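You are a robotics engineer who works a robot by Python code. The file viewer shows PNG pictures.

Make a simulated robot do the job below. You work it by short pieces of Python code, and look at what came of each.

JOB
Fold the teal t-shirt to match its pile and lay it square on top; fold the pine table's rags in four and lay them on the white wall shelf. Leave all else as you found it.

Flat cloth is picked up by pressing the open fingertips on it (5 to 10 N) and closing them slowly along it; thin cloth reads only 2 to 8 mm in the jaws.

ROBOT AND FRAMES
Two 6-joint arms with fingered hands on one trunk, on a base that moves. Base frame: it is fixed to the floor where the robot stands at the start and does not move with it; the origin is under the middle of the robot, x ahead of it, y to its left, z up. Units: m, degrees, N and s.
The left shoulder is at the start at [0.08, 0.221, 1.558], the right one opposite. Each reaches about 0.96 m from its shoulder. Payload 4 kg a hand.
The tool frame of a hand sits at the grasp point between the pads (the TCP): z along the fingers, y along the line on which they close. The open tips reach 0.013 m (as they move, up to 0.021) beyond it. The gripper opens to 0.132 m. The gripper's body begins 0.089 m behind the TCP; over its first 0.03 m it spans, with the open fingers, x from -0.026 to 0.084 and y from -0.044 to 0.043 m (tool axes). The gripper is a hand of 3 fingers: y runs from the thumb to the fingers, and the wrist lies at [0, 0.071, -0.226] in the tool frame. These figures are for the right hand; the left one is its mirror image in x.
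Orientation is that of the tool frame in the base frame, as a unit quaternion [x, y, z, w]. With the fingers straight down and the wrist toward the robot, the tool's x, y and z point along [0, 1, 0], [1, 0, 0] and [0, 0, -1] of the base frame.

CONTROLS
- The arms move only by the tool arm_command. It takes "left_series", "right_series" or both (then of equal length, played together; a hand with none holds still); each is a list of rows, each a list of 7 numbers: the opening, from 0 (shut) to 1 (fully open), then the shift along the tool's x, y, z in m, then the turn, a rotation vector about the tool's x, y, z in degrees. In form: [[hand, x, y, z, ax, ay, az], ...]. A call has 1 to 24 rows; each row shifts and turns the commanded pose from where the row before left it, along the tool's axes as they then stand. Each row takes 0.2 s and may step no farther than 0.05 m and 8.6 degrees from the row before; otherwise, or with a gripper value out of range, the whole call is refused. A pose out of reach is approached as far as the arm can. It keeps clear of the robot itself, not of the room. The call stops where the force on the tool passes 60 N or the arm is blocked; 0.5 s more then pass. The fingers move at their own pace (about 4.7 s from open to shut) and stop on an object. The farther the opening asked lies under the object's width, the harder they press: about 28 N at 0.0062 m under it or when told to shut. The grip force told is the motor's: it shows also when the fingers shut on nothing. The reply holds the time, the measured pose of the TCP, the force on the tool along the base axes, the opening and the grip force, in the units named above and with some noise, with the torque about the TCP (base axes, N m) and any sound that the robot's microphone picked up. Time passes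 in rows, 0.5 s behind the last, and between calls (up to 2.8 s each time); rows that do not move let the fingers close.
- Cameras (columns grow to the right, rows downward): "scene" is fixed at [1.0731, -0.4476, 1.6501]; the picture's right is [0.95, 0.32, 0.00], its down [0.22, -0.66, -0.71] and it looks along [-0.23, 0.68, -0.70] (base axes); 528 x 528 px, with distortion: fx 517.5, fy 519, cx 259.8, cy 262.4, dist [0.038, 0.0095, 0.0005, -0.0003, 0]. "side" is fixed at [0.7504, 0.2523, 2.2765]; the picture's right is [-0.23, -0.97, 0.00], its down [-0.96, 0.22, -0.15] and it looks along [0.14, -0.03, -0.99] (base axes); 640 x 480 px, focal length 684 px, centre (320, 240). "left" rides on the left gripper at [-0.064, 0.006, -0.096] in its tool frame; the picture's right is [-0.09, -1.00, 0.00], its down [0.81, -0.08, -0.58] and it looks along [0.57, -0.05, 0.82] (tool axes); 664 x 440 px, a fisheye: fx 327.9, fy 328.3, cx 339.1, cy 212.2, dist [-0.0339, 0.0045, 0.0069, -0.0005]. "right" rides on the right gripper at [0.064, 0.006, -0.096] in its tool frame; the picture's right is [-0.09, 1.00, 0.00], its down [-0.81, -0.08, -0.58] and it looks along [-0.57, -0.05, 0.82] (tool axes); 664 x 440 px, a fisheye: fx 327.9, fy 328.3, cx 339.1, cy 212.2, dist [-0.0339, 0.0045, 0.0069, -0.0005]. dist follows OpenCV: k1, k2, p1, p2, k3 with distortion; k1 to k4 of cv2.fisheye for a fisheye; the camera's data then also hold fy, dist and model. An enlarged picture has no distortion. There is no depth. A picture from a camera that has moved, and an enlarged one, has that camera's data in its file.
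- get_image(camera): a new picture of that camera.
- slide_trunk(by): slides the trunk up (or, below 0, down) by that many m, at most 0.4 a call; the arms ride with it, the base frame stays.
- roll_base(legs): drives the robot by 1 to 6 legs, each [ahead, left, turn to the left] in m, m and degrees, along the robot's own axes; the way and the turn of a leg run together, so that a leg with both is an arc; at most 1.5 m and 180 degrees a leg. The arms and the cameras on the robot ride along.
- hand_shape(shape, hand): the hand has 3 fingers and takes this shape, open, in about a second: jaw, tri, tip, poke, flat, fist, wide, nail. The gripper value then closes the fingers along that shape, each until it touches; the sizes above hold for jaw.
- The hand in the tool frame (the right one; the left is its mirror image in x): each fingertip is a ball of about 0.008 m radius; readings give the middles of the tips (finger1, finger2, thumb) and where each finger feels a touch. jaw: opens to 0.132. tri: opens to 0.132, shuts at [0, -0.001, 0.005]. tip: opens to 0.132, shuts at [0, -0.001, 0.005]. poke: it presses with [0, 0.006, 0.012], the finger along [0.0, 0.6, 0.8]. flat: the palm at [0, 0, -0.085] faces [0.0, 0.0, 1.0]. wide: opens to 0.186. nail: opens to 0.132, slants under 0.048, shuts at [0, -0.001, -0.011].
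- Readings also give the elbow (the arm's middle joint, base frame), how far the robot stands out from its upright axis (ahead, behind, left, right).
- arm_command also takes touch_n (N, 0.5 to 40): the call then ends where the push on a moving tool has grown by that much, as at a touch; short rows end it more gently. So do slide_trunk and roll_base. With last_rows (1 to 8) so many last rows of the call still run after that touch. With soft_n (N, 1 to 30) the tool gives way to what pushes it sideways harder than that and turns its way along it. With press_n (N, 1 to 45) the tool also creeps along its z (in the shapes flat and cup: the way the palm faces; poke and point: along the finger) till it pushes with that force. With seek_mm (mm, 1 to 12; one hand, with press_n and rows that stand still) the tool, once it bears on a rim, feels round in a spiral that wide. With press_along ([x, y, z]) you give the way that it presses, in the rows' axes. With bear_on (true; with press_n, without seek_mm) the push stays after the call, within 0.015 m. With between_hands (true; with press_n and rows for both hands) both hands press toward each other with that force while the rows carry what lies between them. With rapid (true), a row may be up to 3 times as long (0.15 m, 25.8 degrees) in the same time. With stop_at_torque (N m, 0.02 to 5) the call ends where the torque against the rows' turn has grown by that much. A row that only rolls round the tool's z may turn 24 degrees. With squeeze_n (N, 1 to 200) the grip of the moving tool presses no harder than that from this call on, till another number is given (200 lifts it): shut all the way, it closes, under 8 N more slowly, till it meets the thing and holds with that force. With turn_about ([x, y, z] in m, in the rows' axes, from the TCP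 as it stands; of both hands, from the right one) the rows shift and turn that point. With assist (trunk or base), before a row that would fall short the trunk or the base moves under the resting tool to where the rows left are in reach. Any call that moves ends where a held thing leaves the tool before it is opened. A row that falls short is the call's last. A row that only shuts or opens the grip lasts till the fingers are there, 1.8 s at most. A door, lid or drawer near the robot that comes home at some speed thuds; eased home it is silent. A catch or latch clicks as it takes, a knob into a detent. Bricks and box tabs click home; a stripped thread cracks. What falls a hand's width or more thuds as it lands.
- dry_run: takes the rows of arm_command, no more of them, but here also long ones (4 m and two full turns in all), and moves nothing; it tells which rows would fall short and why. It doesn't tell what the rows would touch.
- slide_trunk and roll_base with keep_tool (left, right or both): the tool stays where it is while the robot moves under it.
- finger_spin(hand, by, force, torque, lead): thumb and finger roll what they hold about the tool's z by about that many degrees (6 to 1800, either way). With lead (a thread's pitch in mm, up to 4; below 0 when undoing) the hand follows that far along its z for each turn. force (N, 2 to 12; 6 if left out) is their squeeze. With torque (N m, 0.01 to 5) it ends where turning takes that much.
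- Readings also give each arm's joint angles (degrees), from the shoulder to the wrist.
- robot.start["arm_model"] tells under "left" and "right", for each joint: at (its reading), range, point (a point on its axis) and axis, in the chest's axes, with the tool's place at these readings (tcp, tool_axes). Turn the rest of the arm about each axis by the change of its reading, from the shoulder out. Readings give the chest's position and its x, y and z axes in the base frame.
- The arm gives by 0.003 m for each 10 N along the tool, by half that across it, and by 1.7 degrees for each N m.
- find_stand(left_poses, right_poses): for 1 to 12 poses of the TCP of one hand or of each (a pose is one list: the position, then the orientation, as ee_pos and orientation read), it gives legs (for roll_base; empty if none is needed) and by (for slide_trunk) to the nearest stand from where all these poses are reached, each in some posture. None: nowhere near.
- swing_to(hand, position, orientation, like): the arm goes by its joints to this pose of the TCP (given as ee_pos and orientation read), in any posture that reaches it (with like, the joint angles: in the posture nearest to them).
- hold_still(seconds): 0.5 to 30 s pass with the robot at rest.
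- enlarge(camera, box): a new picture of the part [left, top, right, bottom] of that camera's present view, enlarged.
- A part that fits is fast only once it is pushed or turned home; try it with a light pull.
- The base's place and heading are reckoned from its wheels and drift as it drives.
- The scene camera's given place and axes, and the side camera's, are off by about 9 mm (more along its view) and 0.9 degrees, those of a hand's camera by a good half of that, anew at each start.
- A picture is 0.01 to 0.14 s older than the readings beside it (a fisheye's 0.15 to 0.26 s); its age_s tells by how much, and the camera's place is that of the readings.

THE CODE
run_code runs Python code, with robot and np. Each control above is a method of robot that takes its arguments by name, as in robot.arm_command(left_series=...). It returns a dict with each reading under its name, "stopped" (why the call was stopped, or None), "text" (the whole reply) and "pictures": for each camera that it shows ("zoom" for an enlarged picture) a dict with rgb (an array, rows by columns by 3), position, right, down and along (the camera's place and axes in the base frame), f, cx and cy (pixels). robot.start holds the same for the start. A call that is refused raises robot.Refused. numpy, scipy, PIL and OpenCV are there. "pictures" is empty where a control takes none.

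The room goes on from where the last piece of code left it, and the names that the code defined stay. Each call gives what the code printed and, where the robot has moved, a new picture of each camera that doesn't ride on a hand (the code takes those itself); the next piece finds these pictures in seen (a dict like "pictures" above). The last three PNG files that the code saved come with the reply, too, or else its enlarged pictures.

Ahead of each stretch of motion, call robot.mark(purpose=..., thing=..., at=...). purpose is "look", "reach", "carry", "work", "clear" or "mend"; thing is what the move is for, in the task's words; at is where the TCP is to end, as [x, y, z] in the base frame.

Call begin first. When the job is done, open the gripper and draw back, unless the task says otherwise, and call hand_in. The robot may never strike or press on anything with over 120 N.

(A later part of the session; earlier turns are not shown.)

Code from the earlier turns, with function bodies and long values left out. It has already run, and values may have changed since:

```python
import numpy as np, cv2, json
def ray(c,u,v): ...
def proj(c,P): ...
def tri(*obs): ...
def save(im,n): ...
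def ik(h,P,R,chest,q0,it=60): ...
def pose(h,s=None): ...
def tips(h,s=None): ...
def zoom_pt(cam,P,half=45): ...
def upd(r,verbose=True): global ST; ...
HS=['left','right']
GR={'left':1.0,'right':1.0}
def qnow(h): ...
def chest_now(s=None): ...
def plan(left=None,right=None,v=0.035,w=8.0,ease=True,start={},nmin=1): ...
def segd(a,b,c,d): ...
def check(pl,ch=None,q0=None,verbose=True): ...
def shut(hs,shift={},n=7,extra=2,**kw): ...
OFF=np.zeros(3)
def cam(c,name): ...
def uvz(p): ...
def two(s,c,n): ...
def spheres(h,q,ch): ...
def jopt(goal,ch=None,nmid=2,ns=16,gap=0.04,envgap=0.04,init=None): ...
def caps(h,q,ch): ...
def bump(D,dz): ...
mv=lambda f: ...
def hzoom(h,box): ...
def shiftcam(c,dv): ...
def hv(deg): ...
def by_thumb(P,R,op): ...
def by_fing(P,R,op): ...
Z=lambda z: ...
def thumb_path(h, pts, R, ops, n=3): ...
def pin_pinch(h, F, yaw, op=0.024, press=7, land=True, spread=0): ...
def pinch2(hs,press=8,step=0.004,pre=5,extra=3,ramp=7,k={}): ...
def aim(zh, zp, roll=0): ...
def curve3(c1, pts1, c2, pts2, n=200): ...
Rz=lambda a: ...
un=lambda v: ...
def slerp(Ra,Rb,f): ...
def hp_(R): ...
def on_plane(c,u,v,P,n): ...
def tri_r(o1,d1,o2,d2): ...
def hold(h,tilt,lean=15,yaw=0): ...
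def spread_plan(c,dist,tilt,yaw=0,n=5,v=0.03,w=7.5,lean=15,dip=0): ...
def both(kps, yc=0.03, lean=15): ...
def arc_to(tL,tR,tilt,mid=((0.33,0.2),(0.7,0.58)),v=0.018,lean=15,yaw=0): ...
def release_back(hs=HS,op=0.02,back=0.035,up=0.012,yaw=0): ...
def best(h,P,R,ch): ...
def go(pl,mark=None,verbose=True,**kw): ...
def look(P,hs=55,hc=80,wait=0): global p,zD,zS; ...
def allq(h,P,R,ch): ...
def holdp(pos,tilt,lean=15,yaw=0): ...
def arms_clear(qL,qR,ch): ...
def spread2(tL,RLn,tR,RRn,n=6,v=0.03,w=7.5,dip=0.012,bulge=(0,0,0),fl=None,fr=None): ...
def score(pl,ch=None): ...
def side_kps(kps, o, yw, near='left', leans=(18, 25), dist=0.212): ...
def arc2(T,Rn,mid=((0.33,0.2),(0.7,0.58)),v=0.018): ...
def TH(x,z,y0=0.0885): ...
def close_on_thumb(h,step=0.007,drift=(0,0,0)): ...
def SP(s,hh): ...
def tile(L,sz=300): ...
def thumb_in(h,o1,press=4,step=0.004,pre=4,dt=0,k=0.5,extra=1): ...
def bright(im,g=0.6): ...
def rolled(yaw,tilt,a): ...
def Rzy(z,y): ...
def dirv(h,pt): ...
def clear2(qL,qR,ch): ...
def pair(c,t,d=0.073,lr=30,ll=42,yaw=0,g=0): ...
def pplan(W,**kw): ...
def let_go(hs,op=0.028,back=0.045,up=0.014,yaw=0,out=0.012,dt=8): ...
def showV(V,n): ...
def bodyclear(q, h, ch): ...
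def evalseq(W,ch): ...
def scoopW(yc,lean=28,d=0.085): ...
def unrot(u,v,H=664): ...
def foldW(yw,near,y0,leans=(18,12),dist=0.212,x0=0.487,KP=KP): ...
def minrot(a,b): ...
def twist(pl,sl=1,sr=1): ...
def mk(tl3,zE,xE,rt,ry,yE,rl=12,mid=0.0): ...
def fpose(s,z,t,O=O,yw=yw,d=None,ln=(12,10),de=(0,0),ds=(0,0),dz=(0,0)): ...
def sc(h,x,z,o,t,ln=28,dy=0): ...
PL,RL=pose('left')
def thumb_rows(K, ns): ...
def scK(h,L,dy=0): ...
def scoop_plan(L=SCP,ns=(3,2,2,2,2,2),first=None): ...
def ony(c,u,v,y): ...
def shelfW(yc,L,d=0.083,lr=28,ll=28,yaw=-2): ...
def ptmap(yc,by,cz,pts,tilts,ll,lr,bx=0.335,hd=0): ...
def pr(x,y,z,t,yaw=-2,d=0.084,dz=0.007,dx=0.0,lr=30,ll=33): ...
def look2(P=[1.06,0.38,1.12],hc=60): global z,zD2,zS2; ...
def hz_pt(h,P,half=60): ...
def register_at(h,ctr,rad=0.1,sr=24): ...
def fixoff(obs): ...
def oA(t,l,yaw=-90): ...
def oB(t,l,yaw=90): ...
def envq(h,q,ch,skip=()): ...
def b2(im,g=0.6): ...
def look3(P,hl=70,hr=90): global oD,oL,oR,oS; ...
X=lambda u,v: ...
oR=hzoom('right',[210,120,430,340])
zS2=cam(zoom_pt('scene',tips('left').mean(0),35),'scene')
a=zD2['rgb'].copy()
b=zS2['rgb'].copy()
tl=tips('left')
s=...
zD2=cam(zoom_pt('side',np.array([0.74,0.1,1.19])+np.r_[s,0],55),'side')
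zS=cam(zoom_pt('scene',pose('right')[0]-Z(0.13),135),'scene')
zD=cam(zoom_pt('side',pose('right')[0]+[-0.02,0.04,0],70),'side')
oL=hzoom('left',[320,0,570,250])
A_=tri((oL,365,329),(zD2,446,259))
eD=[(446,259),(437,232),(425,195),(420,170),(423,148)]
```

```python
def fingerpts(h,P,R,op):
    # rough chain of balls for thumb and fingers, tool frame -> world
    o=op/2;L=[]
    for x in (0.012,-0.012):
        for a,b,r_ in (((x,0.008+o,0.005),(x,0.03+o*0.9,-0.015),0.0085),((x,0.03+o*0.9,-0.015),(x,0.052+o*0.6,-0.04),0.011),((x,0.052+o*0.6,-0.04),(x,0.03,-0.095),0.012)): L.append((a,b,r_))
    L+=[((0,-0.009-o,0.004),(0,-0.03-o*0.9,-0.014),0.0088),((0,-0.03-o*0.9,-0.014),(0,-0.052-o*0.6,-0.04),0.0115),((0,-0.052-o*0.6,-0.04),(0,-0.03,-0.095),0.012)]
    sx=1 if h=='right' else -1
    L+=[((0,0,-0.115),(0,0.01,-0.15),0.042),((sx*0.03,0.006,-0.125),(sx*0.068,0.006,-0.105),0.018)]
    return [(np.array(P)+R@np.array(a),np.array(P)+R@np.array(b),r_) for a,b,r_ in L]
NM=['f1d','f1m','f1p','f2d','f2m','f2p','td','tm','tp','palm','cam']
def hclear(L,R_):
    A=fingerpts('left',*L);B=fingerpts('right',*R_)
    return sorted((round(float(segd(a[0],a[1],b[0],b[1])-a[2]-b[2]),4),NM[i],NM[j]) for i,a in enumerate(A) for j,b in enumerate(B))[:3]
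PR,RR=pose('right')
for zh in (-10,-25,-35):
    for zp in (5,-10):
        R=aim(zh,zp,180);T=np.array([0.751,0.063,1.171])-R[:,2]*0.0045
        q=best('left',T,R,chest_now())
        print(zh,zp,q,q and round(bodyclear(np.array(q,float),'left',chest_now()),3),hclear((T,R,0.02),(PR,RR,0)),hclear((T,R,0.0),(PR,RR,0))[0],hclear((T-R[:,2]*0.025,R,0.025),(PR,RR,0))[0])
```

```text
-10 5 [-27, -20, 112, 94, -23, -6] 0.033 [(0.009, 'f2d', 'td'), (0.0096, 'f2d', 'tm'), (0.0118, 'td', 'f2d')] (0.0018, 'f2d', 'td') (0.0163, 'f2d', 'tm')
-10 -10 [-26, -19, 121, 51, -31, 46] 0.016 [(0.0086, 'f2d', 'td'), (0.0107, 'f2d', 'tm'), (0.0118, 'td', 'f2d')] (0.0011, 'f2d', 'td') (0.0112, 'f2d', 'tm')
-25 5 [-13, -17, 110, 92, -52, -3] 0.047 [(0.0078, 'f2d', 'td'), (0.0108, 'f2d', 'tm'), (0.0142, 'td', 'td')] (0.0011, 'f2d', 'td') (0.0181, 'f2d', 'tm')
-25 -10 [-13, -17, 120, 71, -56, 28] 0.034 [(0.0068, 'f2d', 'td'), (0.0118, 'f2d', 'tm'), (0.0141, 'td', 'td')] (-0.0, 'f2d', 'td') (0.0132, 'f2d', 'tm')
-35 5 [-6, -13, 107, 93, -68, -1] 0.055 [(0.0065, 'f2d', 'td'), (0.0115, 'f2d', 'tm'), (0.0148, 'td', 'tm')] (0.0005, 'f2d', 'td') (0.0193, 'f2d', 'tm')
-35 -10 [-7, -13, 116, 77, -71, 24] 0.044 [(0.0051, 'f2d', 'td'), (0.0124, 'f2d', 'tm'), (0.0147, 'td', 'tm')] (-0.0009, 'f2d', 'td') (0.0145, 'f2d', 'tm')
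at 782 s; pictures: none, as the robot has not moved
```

```python
RLA=aim(-20,0,180);TA=np.array([0.753,0.063,1.1675])-RLA[:,2]*0.0045
PL,RL0=pose('left')
WL=[((0.70,0.125,1.178),slerp(RL0,RLA,0.6),0.032),((0.706,0.074,1.167),RLA,0.03),(TA,RLA,0.024)]
pl=plan(left=WL,v=0.022)
print(min(hclear((a[0],a[1],a[2]*0.132),(PR,RR,0))[0] for a in pl['left']))
r=go(pl,('reach','orange rag','left'))
def look4(P,hs=50,hc=50):
    global zS,zD,oL,oR
    zS=cam(zoom_pt('scene',P,hc),'scene');zD=cam(zoom_pt('side',P,hs),'side');two(zD,zS,'a.png')
    oL=hzoom('left',[200,40,500,340]);oR=hzoom('right',[170,60,470,360]);save(np.hstack([b2(oL['rgb'],0.8),b2(oR['rgb'],0.8)]),'h.png')
look4([0.745,0.06,1.18])
```

```text
(0.0113, 'f2d', 'td')
rows 10 bad [] 0 margin {'left': (9, 4, 0)} dq {'left': 12} arms (np.float64(0.004), 'fing', 'fing', 9) env (np.float64(0.231), 'L', 'fing', 'green', 9) qend {'left': [-17, -19, 114, 84, -43, 8]}
t 784.9 stopped None
  left [0.7471 0.0607 1.1681] F [1.4, 4.1, -2.1] open 0.0228 ff 0.1 q [-17.5, -19.1, 0.0, 114.3, 84.5, -42.6, 7.2]
  right [0.7693 0.0429 1.1948] F [1.0, 2.1, -1.9] open 0.0 ff 28.4 q [-4.8, 4.7, 0.0, 119.7, 63.6, -100.9, 60.0]
  >> ["left joints allow a turn about the tool's z of: [260.0, -60.0]"]
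at 785 s; pictures: scene, side, a.png, h.png
```

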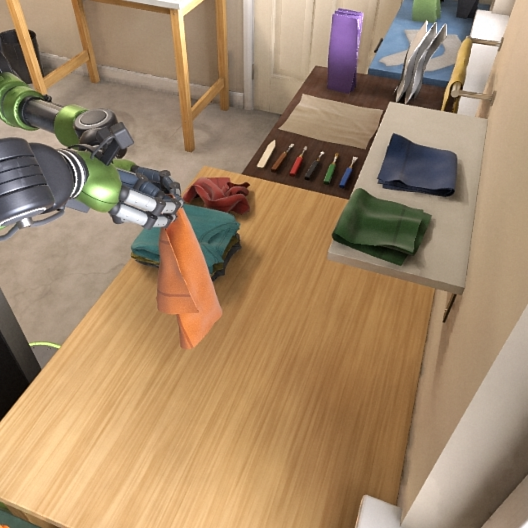

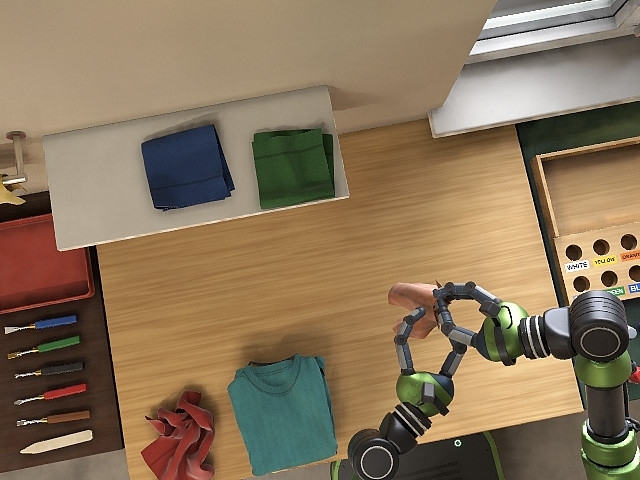

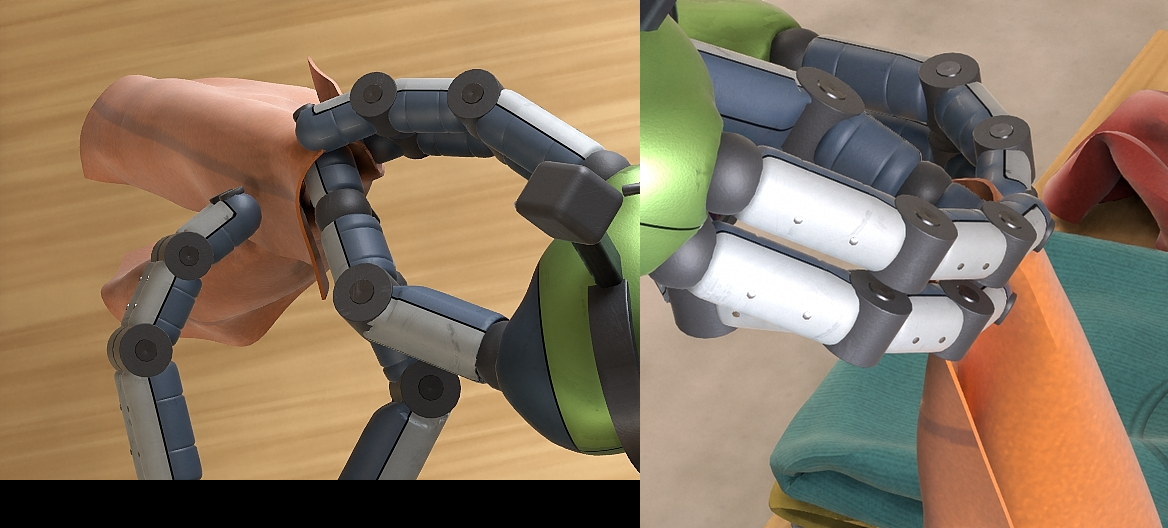

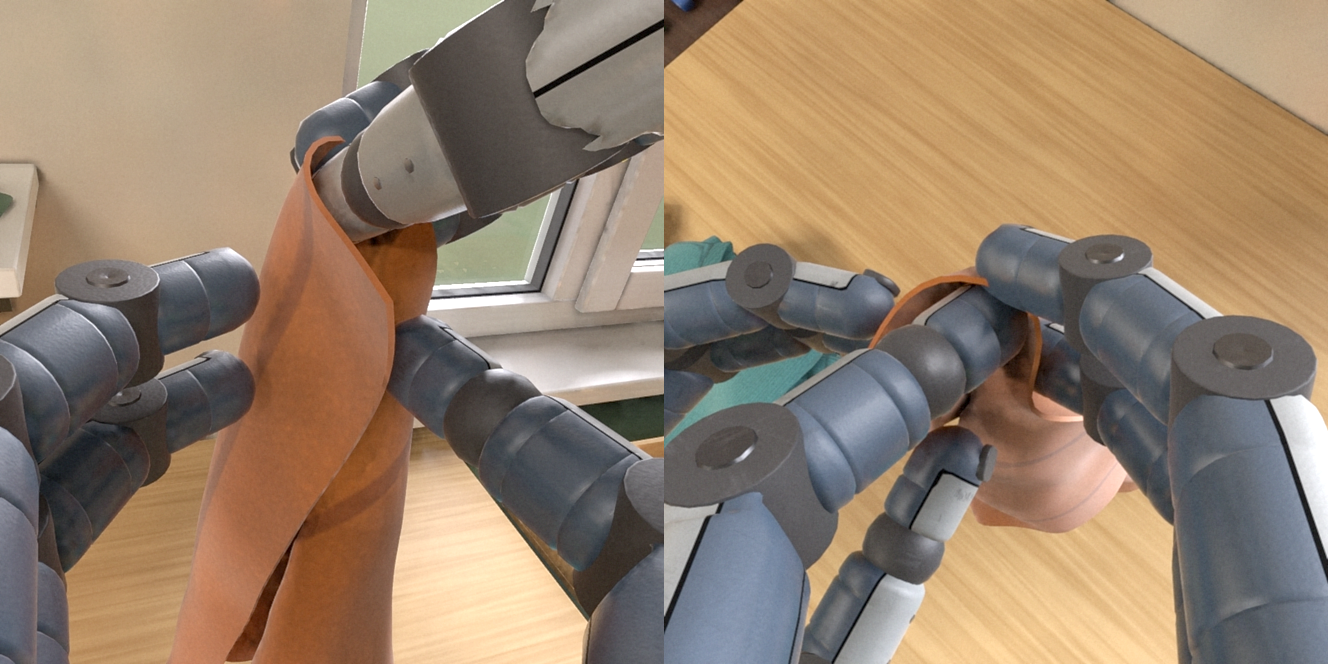

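```python
print(tri((oL,391,300),(zD,325,299)),pose('left')[0])
robot.mark(purpose='reach',thing='orange rag',at=[0.749,0.062,1.168])
r=shut(['left'],{'left':RLA[:,2]*0.003+np.array([0,0.002,0.0])},n=4,extra=2)
oL=hzoom('left',[200,40,500,340]);save(b2(oL['rgb'],0.8),'h.png')
```

```text
(array([0.7274, 0.0612, 1.1938]), [0.0014, 0.0014]) [0.7471 0.0607 1.1681]
t 787.3 stopped None
  left [0.7505 0.0619 1.1677] F [2.8, 4.0, -1.6] open 0.0084 ff 28.2 q [-17.0, -18.6, 0.0, 113.9, 84.4, -43.2, 7.4]
  right [0.7692 0.0428 1.1947] F [0.8, 1.9, -1.7] open 0.0 ff 27.9 q [-4.8, 4.8, 0.0, 119.7, 63.6, -101.0, 60.0]
left [[-0.0117, 0.0079, 0.0028], [0.0121, 0.0055, 0.0024], [0.0001, -0.0037, -0.0012]]
at 788 s; pictures: scene, side, h.png
```

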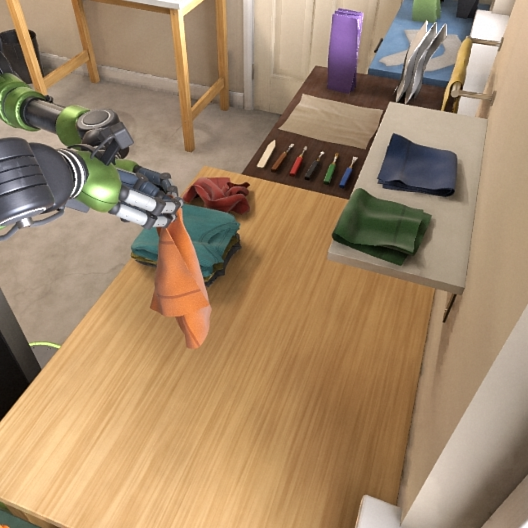

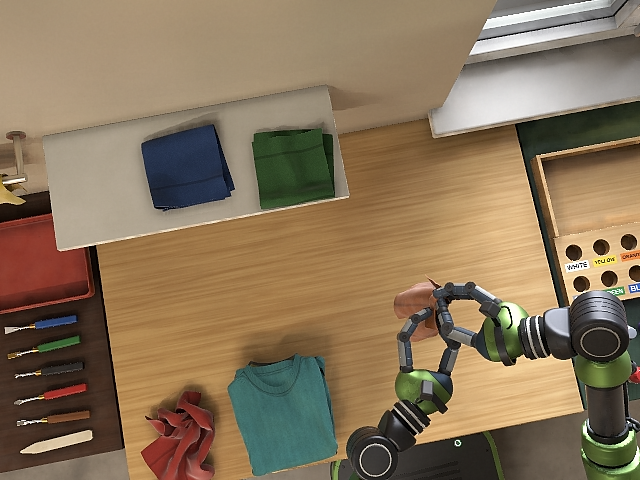

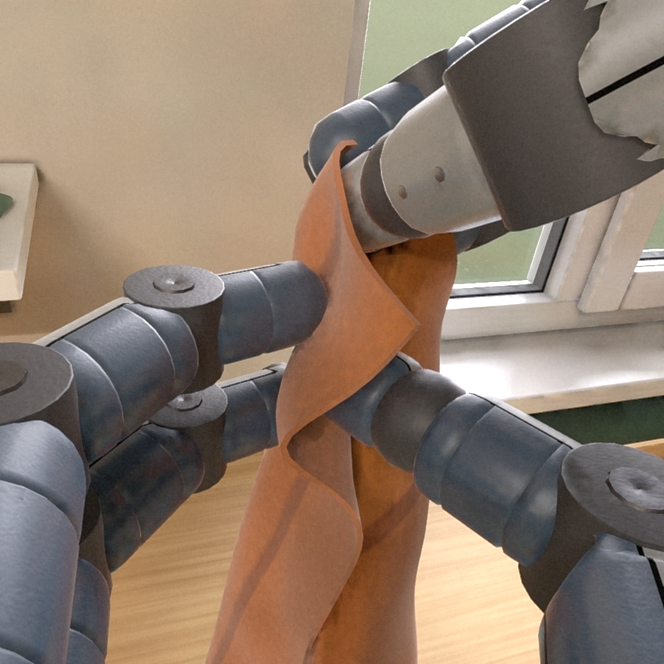

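```python
PR,RR=pose('right');t0=tips('right')[2]
seq=thumb_rows([(t0,RR,0.0),(t0+[0.0,-0.003,0.003],RR,0.02),(t0+[-0.004,-0.016,0.012],RR,0.028)],(4,1))
R1=aim(32,-28,-70)
rest=plan(right=[((0.765,-0.035,1.215),aim(40,-36,-15),0.032),((0.745,-0.09,1.15),R1,0.035),((0.73,-0.105,1.06),aim(30,-20,-125),0.04)],start={'right':seq[-1]},v=0.035,w=8.3)
pl={'right':seq+rest['right']}
PL,RL=pose('left');print([hclear((PL,RL,0),(a[0],a[1],a[2]*0.132))[0][0] for a in pl['right']])
check(pl)
```

```text
Traceback (most recent call last):
  File "code362", line 4, in <module>
    rest=plan(right=[((0.765,-0.035,1.215),aim(40,-36,-15),0.032),((0.745,-0.09,1.15),R1,0.035),((0.73,-0.105,1.06),aim(30,-20,-125),0.04)],start={'right':seq[-1]},v=0.035,w=8.3)
  File "code11", line 29, in plan
    D={h:dense(h,x,start.get(h)) for h,x in (('left',left),('right',right)) if x}
         ~~~~~^^^^^^^^^^^^^^^^^^
  File "code44", line 12, in dense
    return wps if isinstance(wps,tuple) else _dense(h,wps,start,n)
                                             ~~~~~~^^^^^^^^^^^^^^^
  File "code11", line 16, in dense
    p0,R0=start if start is not None else pose(h)
    ^^^^^
ValueError: too many values to unpack (expected 2)
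at 788 s; pictures: none, as the robot has not moved
```

```python
g0=GR['right'];GR['right']=seq[-1][2]
rest=plan(right=[((0.765,-0.035,1.215),aim(40,-36,-15),0.032),((0.745,-0.09,1.15),R1,0.035),((0.73,-0.105,1.06),aim(30,-20,-125),0.04)],start={'right':seq[-1][:2]},v=0.035,w=8.3)
GR['right']=g0
pl={'right':seq+rest['right']}
PL,RL=pose('left');print([hclear((PL,RL,0),(a[0],a[1],a[2]*0.132))[0][0] for a in pl['right']])
print([round(a[2]*0.132,3) for a in pl['right']])
ok,q=check(pl);print(bodyclear(q['right'],'right',chest_now()))
```

```text
[0.0066, 0.0076, 0.0087, 0.0098, 0.0246, 0.0284, 0.0358, 0.0435, 0.0456, 0.0514, 0.062, 0.0755, 0.091, 0.101, 0.0984, 0.0994, 0.0944, 0.0907, 0.0867, 0.086, 0.0886, 0.0907]
[0.005, 0.01, 0.015, 0.02, 0.028, 0.032, 0.032, 0.035, 0.035, 0.035, 0.035, 0.035, 0.035, 0.035, 0.04, 0.04, 0.04, 0.04, 0.04, 0.04, 0.04, 0.04]
rows 22 bad [('right', 7, np.float64(0.013)), ('right', 8, np.float64(0.029)), ('right', 9, np.float64(0.036)), ('right', 10, np.float64(0.034))] 5 margin {'right': (0, 4, 7)} dq {'right': 10} arms (np.float64(0.007), 'fing', 'fing', 0) env (np.float64(0.234), 'L', 'fing', 'green', 0) qend {'right': [1, -23, 121, -2, -57, -52]}
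0.0486667332931337
at 788 s; pictures: none, as the robot has not moved
```

```python
g0=GR['right'];GR['right']=seq[-1][2]
rest=plan(right=[((0.765,-0.04,1.212),aim(32,-28,-10),0.032),((0.745,-0.095,1.15),aim(25,-20,-65),0.035),((0.73,-0.11,1.06),aim(25,-16,-125),0.04)],start={'right':seq[-1][:2]},v=0.035,w=8.3)
GR['right']=g0
pl={'right':seq+rest['right']}
print(min(hclear((PL,RL,0),(a[0],a[1],a[2]*0.132))[0][0] for a in pl['right']))
r=go(pl,('reach','orange rag','right'))
look([0.76,0.06,1.02],hs=70,hc=135,wait=1.5)
```

```text
0.0066
rows 23 bad [] 0 margin {'right': (9, 4, 9)} dq {'right': 9} arms (np.float64(0.007), 'fing', 'fing', 0) env (np.float64(0.234), 'L', 'fing', 'green', 0) qend {'right': [0, -25, 120, -7, -51, -43]}
t 795.0 stopped None
  left [0.7501 0.0615 1.168 ] F [2.3, 4.3, -1.9] open 0.008 ff 27.7 q [-17.0, -18.6, 0.0, 113.8, 84.4, -43.1, 7.4]
  right [ 0.7301 -0.1099  1.0603] F [1.3, 2.2, -2.8] open 0.0391 ff 0.0 q [-0.5, -25.2, 0.0, 120.2, -6.5, -51.2, -43.2]
  >> ["right joints allow a turn about the tool's z of: [240.0, -60.0]"]
at 797 s; pictures: scene, side, a.png, b.png
```

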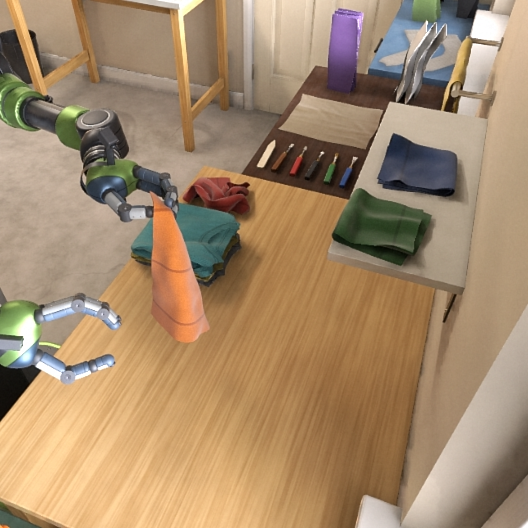

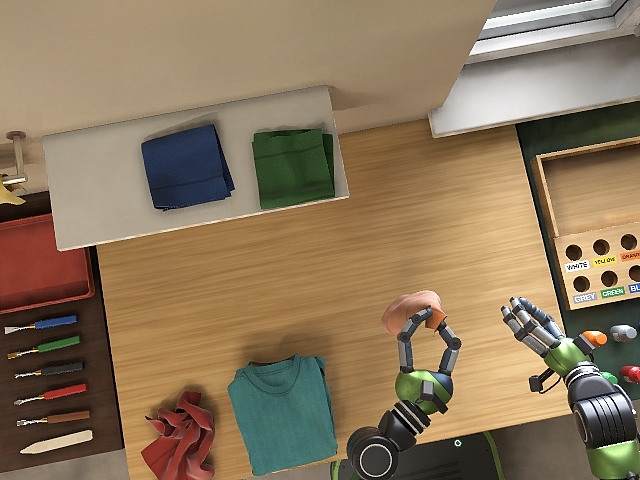

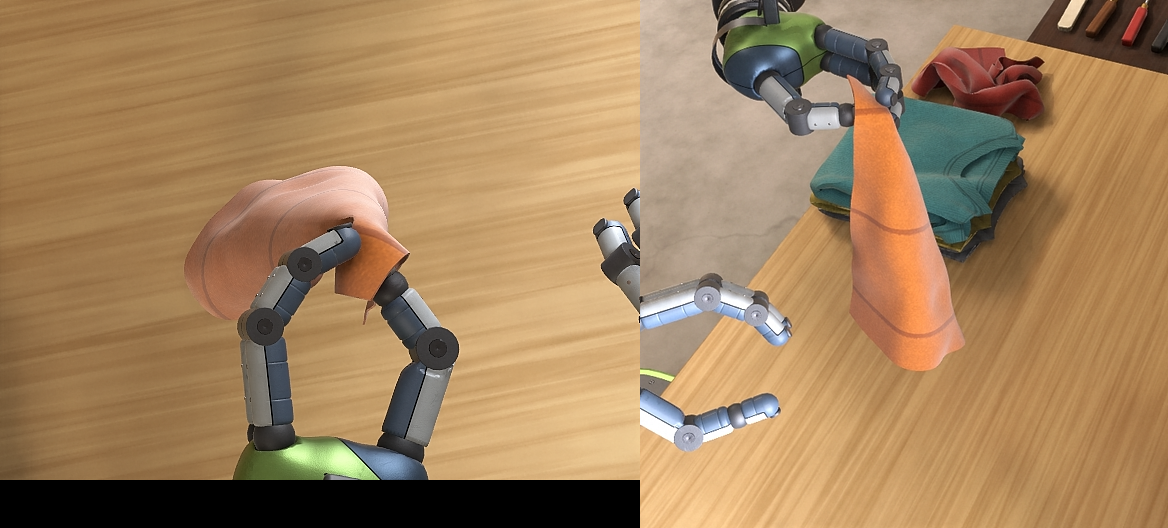

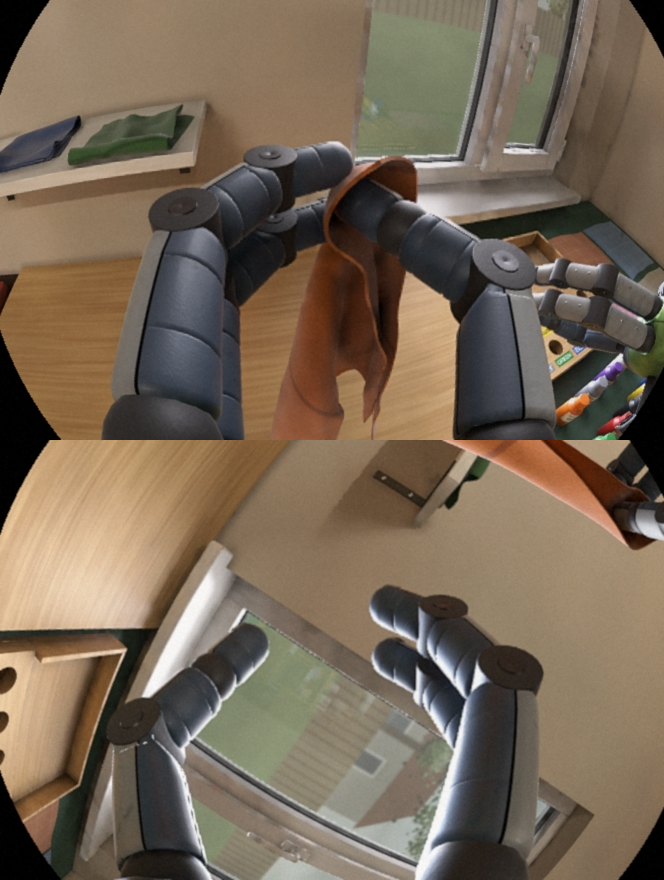

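```python
oL=hzoom('left',[260,220,480,440]);oL2=hzoom('left',[320,350,410,440]);save(np.hstack([b2(oL['rgb'],0.7),b2(oL2['rgb'],0.7)]),'h.png')
zD=cam(zoom_pt('side',[0.74,0.05,0.96],28),'side');zS=cam(zoom_pt('scene',[0.75,0.05,0.95],50),'scene');two(zD,zS,'a.png');print(oL['position'])
```

```text
[0.6613 0.1031 1.2314]
at 797 s; pictures: h.png, a.png
```

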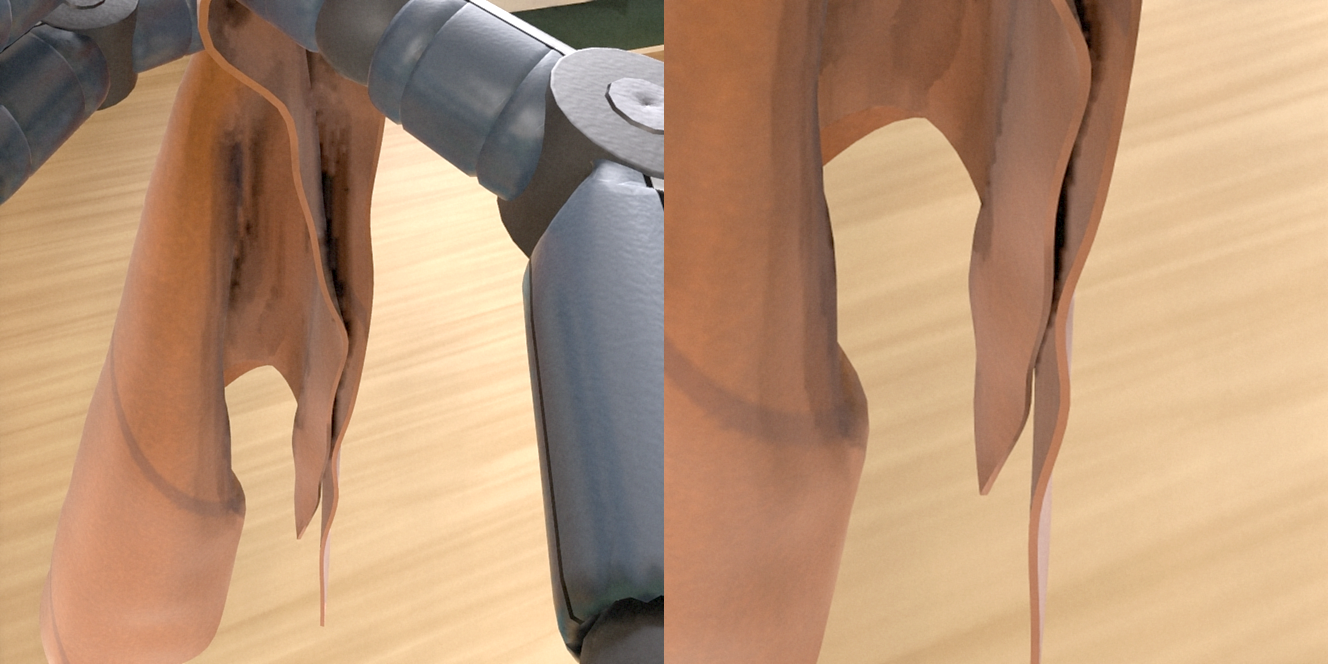

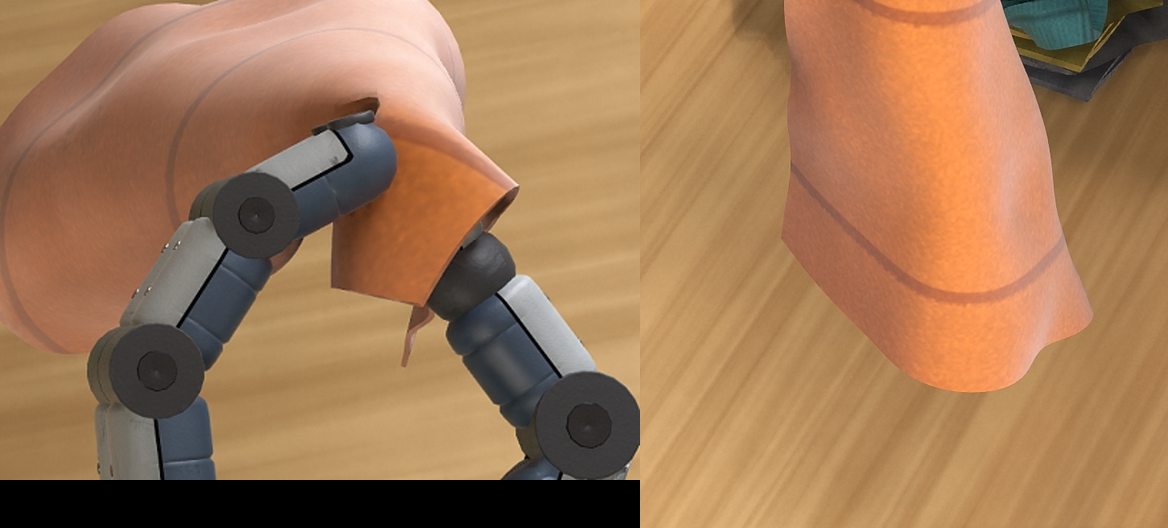

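```python
for zh,zp in ((-15,-45),(-15,-55),(0,-55),(0,-65),(15,-60)):
    print(zh,zp,best('left',[0.78,0.07,1.16],aim(zh,zp,180),chest_now()))
RL2=aim(-5,-55,180)
pl=plan(left=[((0.765,0.066,1.166),aim(-13,-28,180),0),((0.78,0.07,1.16),RL2,0)],right=[((0.705,-0.09,1.0),aim(27,-15,-150),0.04),((0.685,-0.05,0.955),aim(28,-15,-175),0.04)],v=0.03,w=7.5)
ok,q=check(pl);print([bodyclear(q[h],h,chest_now()) for h in HS])
```

```text
-15 -45 [-17, 1, 122, 39, -79, 83]
-15 -55 [-17, 7, 119, 39, -90, 92]
0 -55 [-22, 5, 121, 26, -81, 106]
0 -65 [-20, 11, 117, 29, -91, 112]
15 -60 [-27, 8, 119, 13, -81, 124]
rows 10 bad [] 0 margin {'left': (22, 2, 4), 'right': (28, 2, 0)} dq {'left': 16, 'right': 16} arms (np.float64(0.108), 'fing', 'fing', 0) env (np.float64(0.119), 'R', 'cam', 'table', 9) qend {'left': [-20, 5, 121, 30, -84, 101], 'right': [-25, -26, 93, -96, -37, 13]}
[np.float64(0.02897670303024727), np.float64(0.08915735155907654)]
at 797 s; pictures: none, as the robot has not moved
```

```python
r=go(pl,('reach','orange rag','right'))
look([0.77,0.07,1.02],hs=70,hc=135,wait=1.0)
```

```text
rows 10 bad [] 0 margin {'left': (22, 2, 4), 'right': (28, 2, 0)} dq {'left': 16, 'right': 16} arms (np.float64(0.108), 'fing', 'fing', 0) env (np.float64(0.119), 'R', 'cam', 'table', 9) qend {'left': [-20, 5, 121, 30, -84, 101], 'right': [-25, -26, 93, -96, -37, 13]}
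t 800.4 stopped None
  left [0.7801 0.0712 1.1594] F [-0.5, 1.2, -0.7] open 0.0072 ff 27.9 q [-20.5, 4.9, 0.0, 121.7, 30.1, -83.9, 101.3]
  right [ 0.6854 -0.0498  0.9547] F [1.3, 1.9, -2.3] open 0.0391 ff 0.1 q [-25.2, -26.7, 0.0, 93.4, -96.6, -37.1, 13.5]
  >> ["left joints allow a turn about the tool's z of: [40.0, -60.0]", "right joints allow a turn about the tool's z of: [270.0, -50.0]"]
at 804 s; pictures: scene, side, a.png, b.png
```

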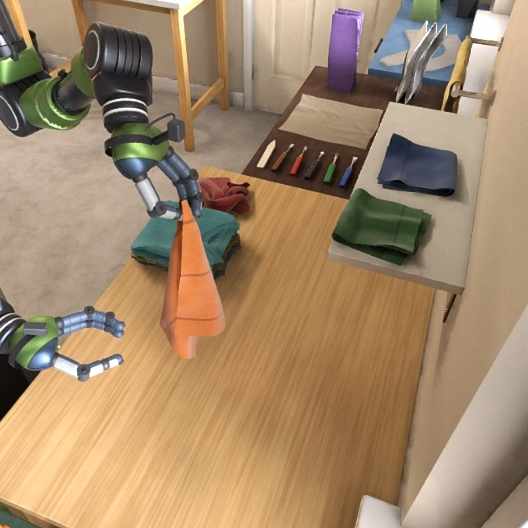

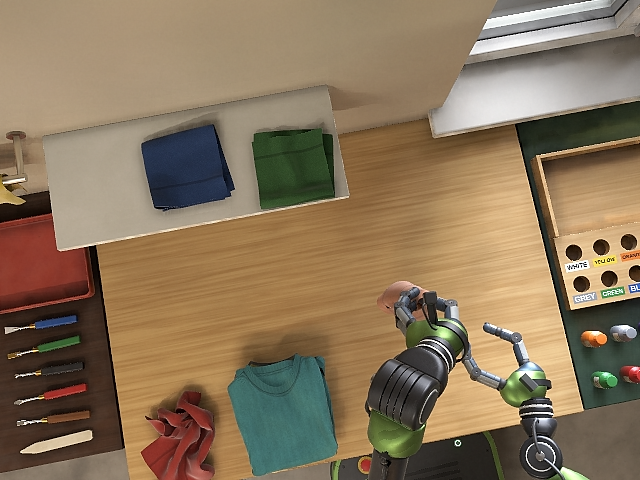

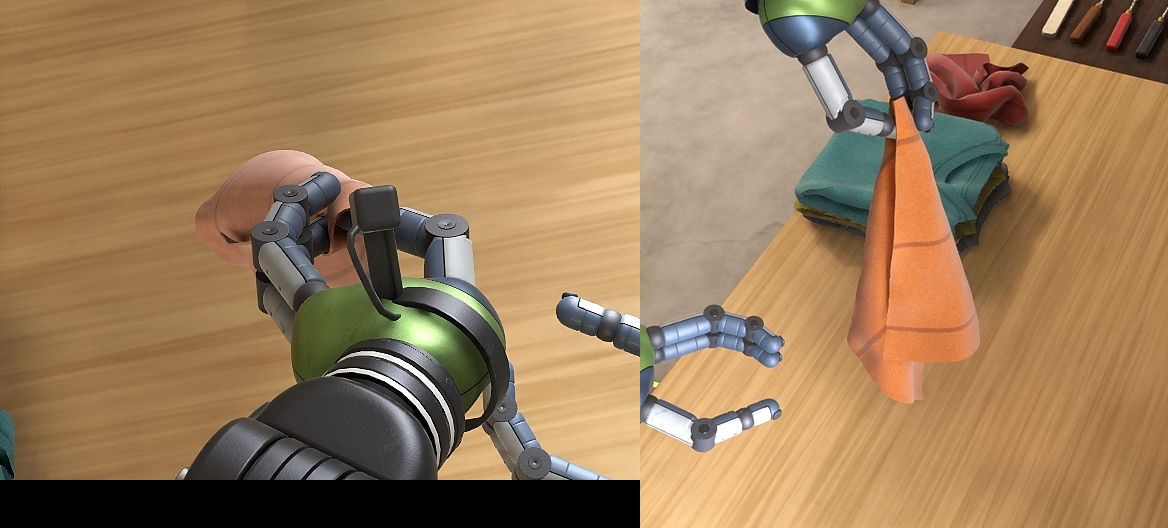

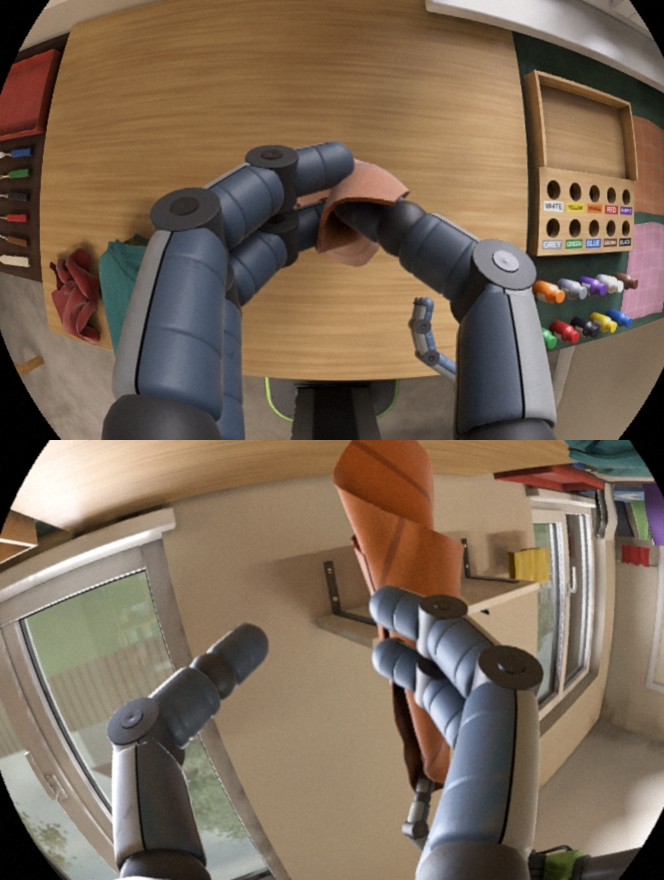

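```python
oR=hzoom('right',[290,0,510,220]);oR2=hzoom('right',[290,190,510,410])
save(np.hstack([b2(oR['rgb'],0.7)[::-1,::-1],b2(oR2['rgb'],0.7)[::-1,::-1]]),'h.png')
zS=cam(zoom_pt('scene',[0.77,0.07,0.96],55),'scene');oL=hzoom('left',[280,140,420,280]);save(np.hstack([np.pad(bright(zS['rgb']),((0,136),(0,0),(0,0))),b2(oL['rgb'],0.7)]),'a.png');print(oR['position'])
```

```text
[ 0.5764 -0.087   0.9173]
at 804 s; pictures: h.png, a.png
```

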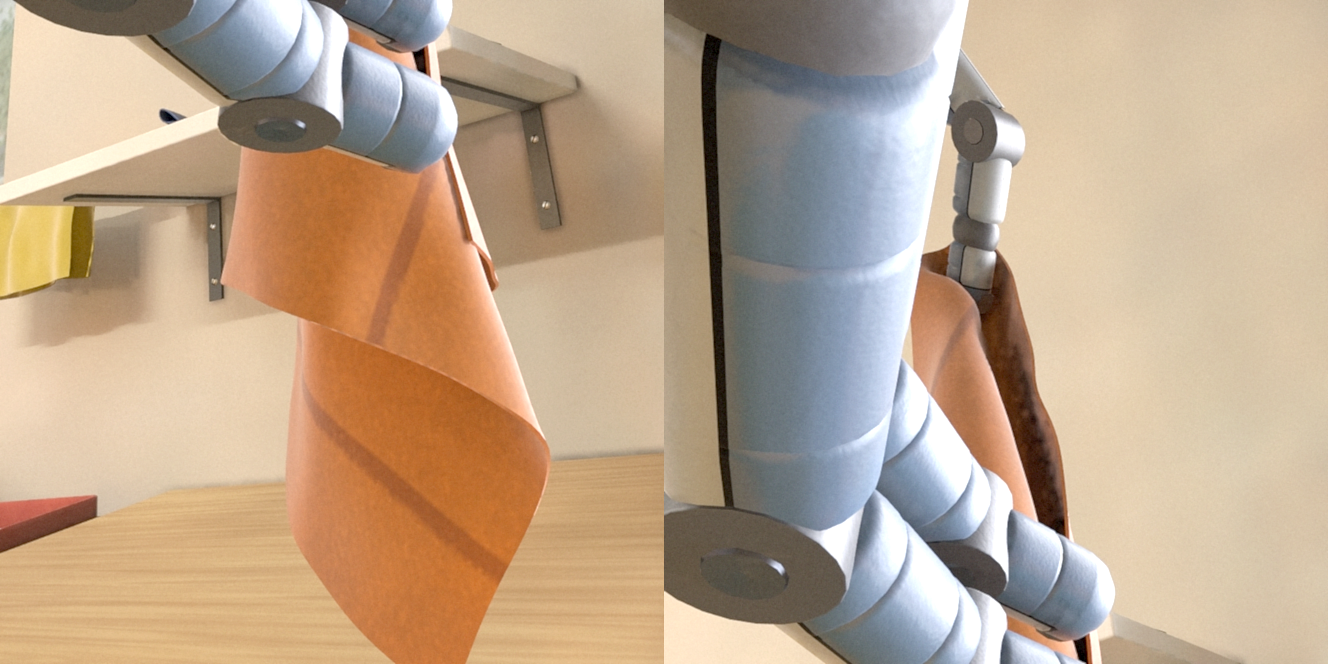

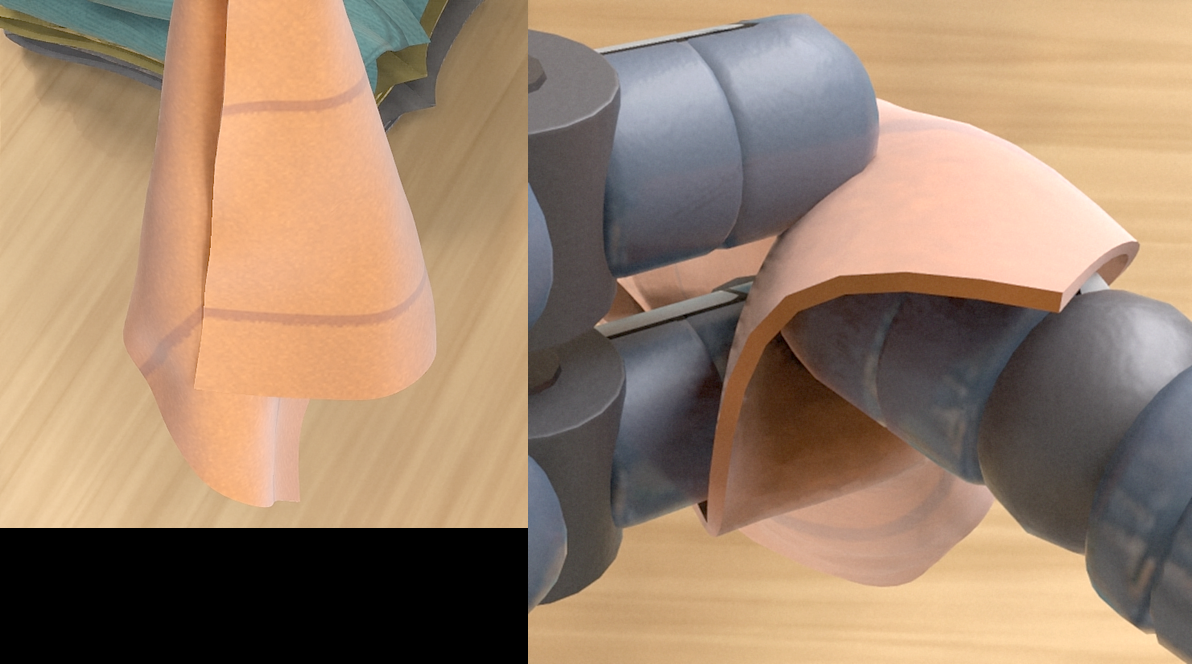

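```python
o,d=ray(oR,441,379);print([np.round(o+d*(x-o[0])/d[0],3) for x in (0.72,0.74,0.76)])
print('B',tri((zS,196,388),(oR,663-470,663-240)),tri((zS,196,388),(oR,663-497,663-288)))
ch=chest_now()
for P in ((0.80,0.05,1.16),(0.83,0.0,1.16),(0.83,0.08,1.16)):
    for a in (40,55,65):
        R=Rz(a)@RL2;q,e=ik('left',P,R,ch,qnow('left')+[0,0,0,0,0,a*0.9]);print(P,a,np.round(q),round(e,4),round(bodyclear(q,'left',ch),3))
    for zh in (10,-5,-20):
        T=np.array(P)+[-0.04,0,-0.21];out=[]
        for back in (0.05,0):
            R=aim(zh,-15,180);q,e=ik('right',T-R[:,2]*back,R,ch,qnow('right'));out.append((np.round(q).astype(int).tolist(),round(e,4),round(float(bodyclear(q,'right',ch)),3)))
        print('   R',zh,out)
```

```text
[array([0.72 , 0.066, 0.931]), array([0.74 , 0.087, 0.933]), array([0.76 , 0.108, 0.935])]
B (array([0.7629, 0.0181, 0.9328]), [0.0004, 0.0004]) (array([0.7627, 0.0174, 0.9229]), [0.0068, 0.0068])
(0.8, 0.05, 1.16) 40 [-36.  13. 111. -12. -74. 146.] 0.0 0.013
(0.8, 0.05, 1.16) 55 [-39.  17. 106. -26. -78. 161.] 0.0001 0.017
(0.8, 0.05, 1.16) 65 [-40.  20. 101. -34. -81. 170.] 0.0 0.026
   R 10 [([-53, -9, 80, -81, -81, 7], np.float64(0.0), 0.054), ([-47, -2, 71, -83, -75, 9], np.float64(0.0), 0.04)]
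   R -5 [([-58, 2, 69, -74, -99, 12], np.float64(0.0), 0.023), ([-51, 7, 61, -77, -92, 14], np.float64(0.0), 0.006)]
   R -20 [([-59, 14, 53, -66, -112, 21], np.float64(0.0), -0.012), ([-53, 19, 44, -68, -105, 23], np.float64(0.0001), -0.001)]
(0.83, 0.0, 1.16) 40 [-38.  20. 101. -15. -71. 149.] 0.0 0.029
(0.83, 0.0, 1.16) 55 [-41.  24.  94. -28. -75. 165.] 0.0 0.041
(0.83, 0.0, 1.16) 65 [-42.  28.  88. -35. -78. 172.] 0.0131 0.053
   R 10 [([-42, -11, 82, -84, -70, 6], np.float64(0.0), 0.063), ([-37, -4, 73, -86, -66, 8], np.float64(0.0), 0.049)]
   R -5 [([-49, -2, 73, -78, -91, 9], np.float64(0.0), 0.038), ([-43, 4, 64, -80, -85, 11], np.float64(0.0), 0.022)]
   R -20 [([-51, 10, 59, -71, -106, 16], np.float64(0.0), -0.003), ([-45, 15, 50, -73, -99, 19], np.float64(0.0), 0.003)]
(0.83, 0.08, 1.16) 40 [-30.  14. 110.  -8. -73. 141.] 0.0002 0.023
(0.83, 0.08, 1.16) 55 [-34.  18. 104. -22. -75. 157.] 0.0 0.028
(0.83, 0.08, 1.16) 65 [-35.  21. 100. -30. -78. 167.] 0.0 0.037
   R 10 [([-52, -2, 74, -81, -80, 7], np.float64(0.0001), 0.038), ([-47, 5, 63, -84, -75, 10], np.float64(0.0001), 0.016)]
   R -5 [([-57, 9, 61, -75, -97, 13], np.float64(0.0001), -0.002), ([-51, 15, 50, -77, -91, 16], np.float64(0.0001), -0.004)]
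   R -20 [([-57, 24, 38, -65, -108, 25], np.float64(0.0), -0.001), ([-52, 36, 12, -66, -99, 36], np.float64(0.0004), 0.054)]
at 804 s; pictures: none, as the robot has not moved
```

```python
RL3=Rz(45)@RL2
pl=plan(left=[((0.82,0.035,1.165),RL3,0)],right=[((0.69,-0.005,0.945),aim(12,-14,180),0.048)],v=0.02,w=5.5)
r=go(pl,('reach','orange rag','right'))
upd(robot.hold_still(seconds=1.5),False)
def look5(P):
    global zS,zD,oL,oR
    zS=cam(zoom_pt('scene',P,70),'scene');zD=cam(zoom_pt('side',P,50),'side');two(zD,zS,'a.png')
    oL=hzoom('left',[240,120,460,340]);oR=hzoom('right',[190,0,490,300]);save(np.hstack([b2(oL['rgb'],0.8),b2(oR['rgb'],0.8)[::-1,::-1]]),'h.png')
look5([0.79,0.03,0.96])
```

```text
rows 10 bad [] 0 margin {'left': (21, 5, 9), 'right': (40, 1, 0)} dq {'left': 6, 'right': 5} arms (np.float64(0.142), 'upper', 'wrist', 9) env (np.float64(0.106), 'R', 'cam', 'table', 9) qend {'left': [-37, 18, 105, -17, -74, 151], 'right': [-50, -16, 82, -84, -75, 13]}
t 806.2 stopped None
  left [0.8194 0.0346 1.1652] F [-0.2, 0.9, -1.3] open 0.0072 ff 27.9 q [-37.2, 17.2, 0.0, 106.2, -17.1, -74.8, 151.1]
  right [ 0.6894 -0.0056  0.9454] F [1.5, 1.2, -2.9] open 0.0471 ff 0.2 q [-50.7, -15.9, 0.0, 82.3, -84.4, -76.5, 13.0]
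  >> ["left joints allow a turn about the tool's z of: [70.0, -10.0]", "right joints allow a turn about the tool's z of: [230.0, -90.0]"]
at 808 s; pictures: scene, side, a.png, h.png
```

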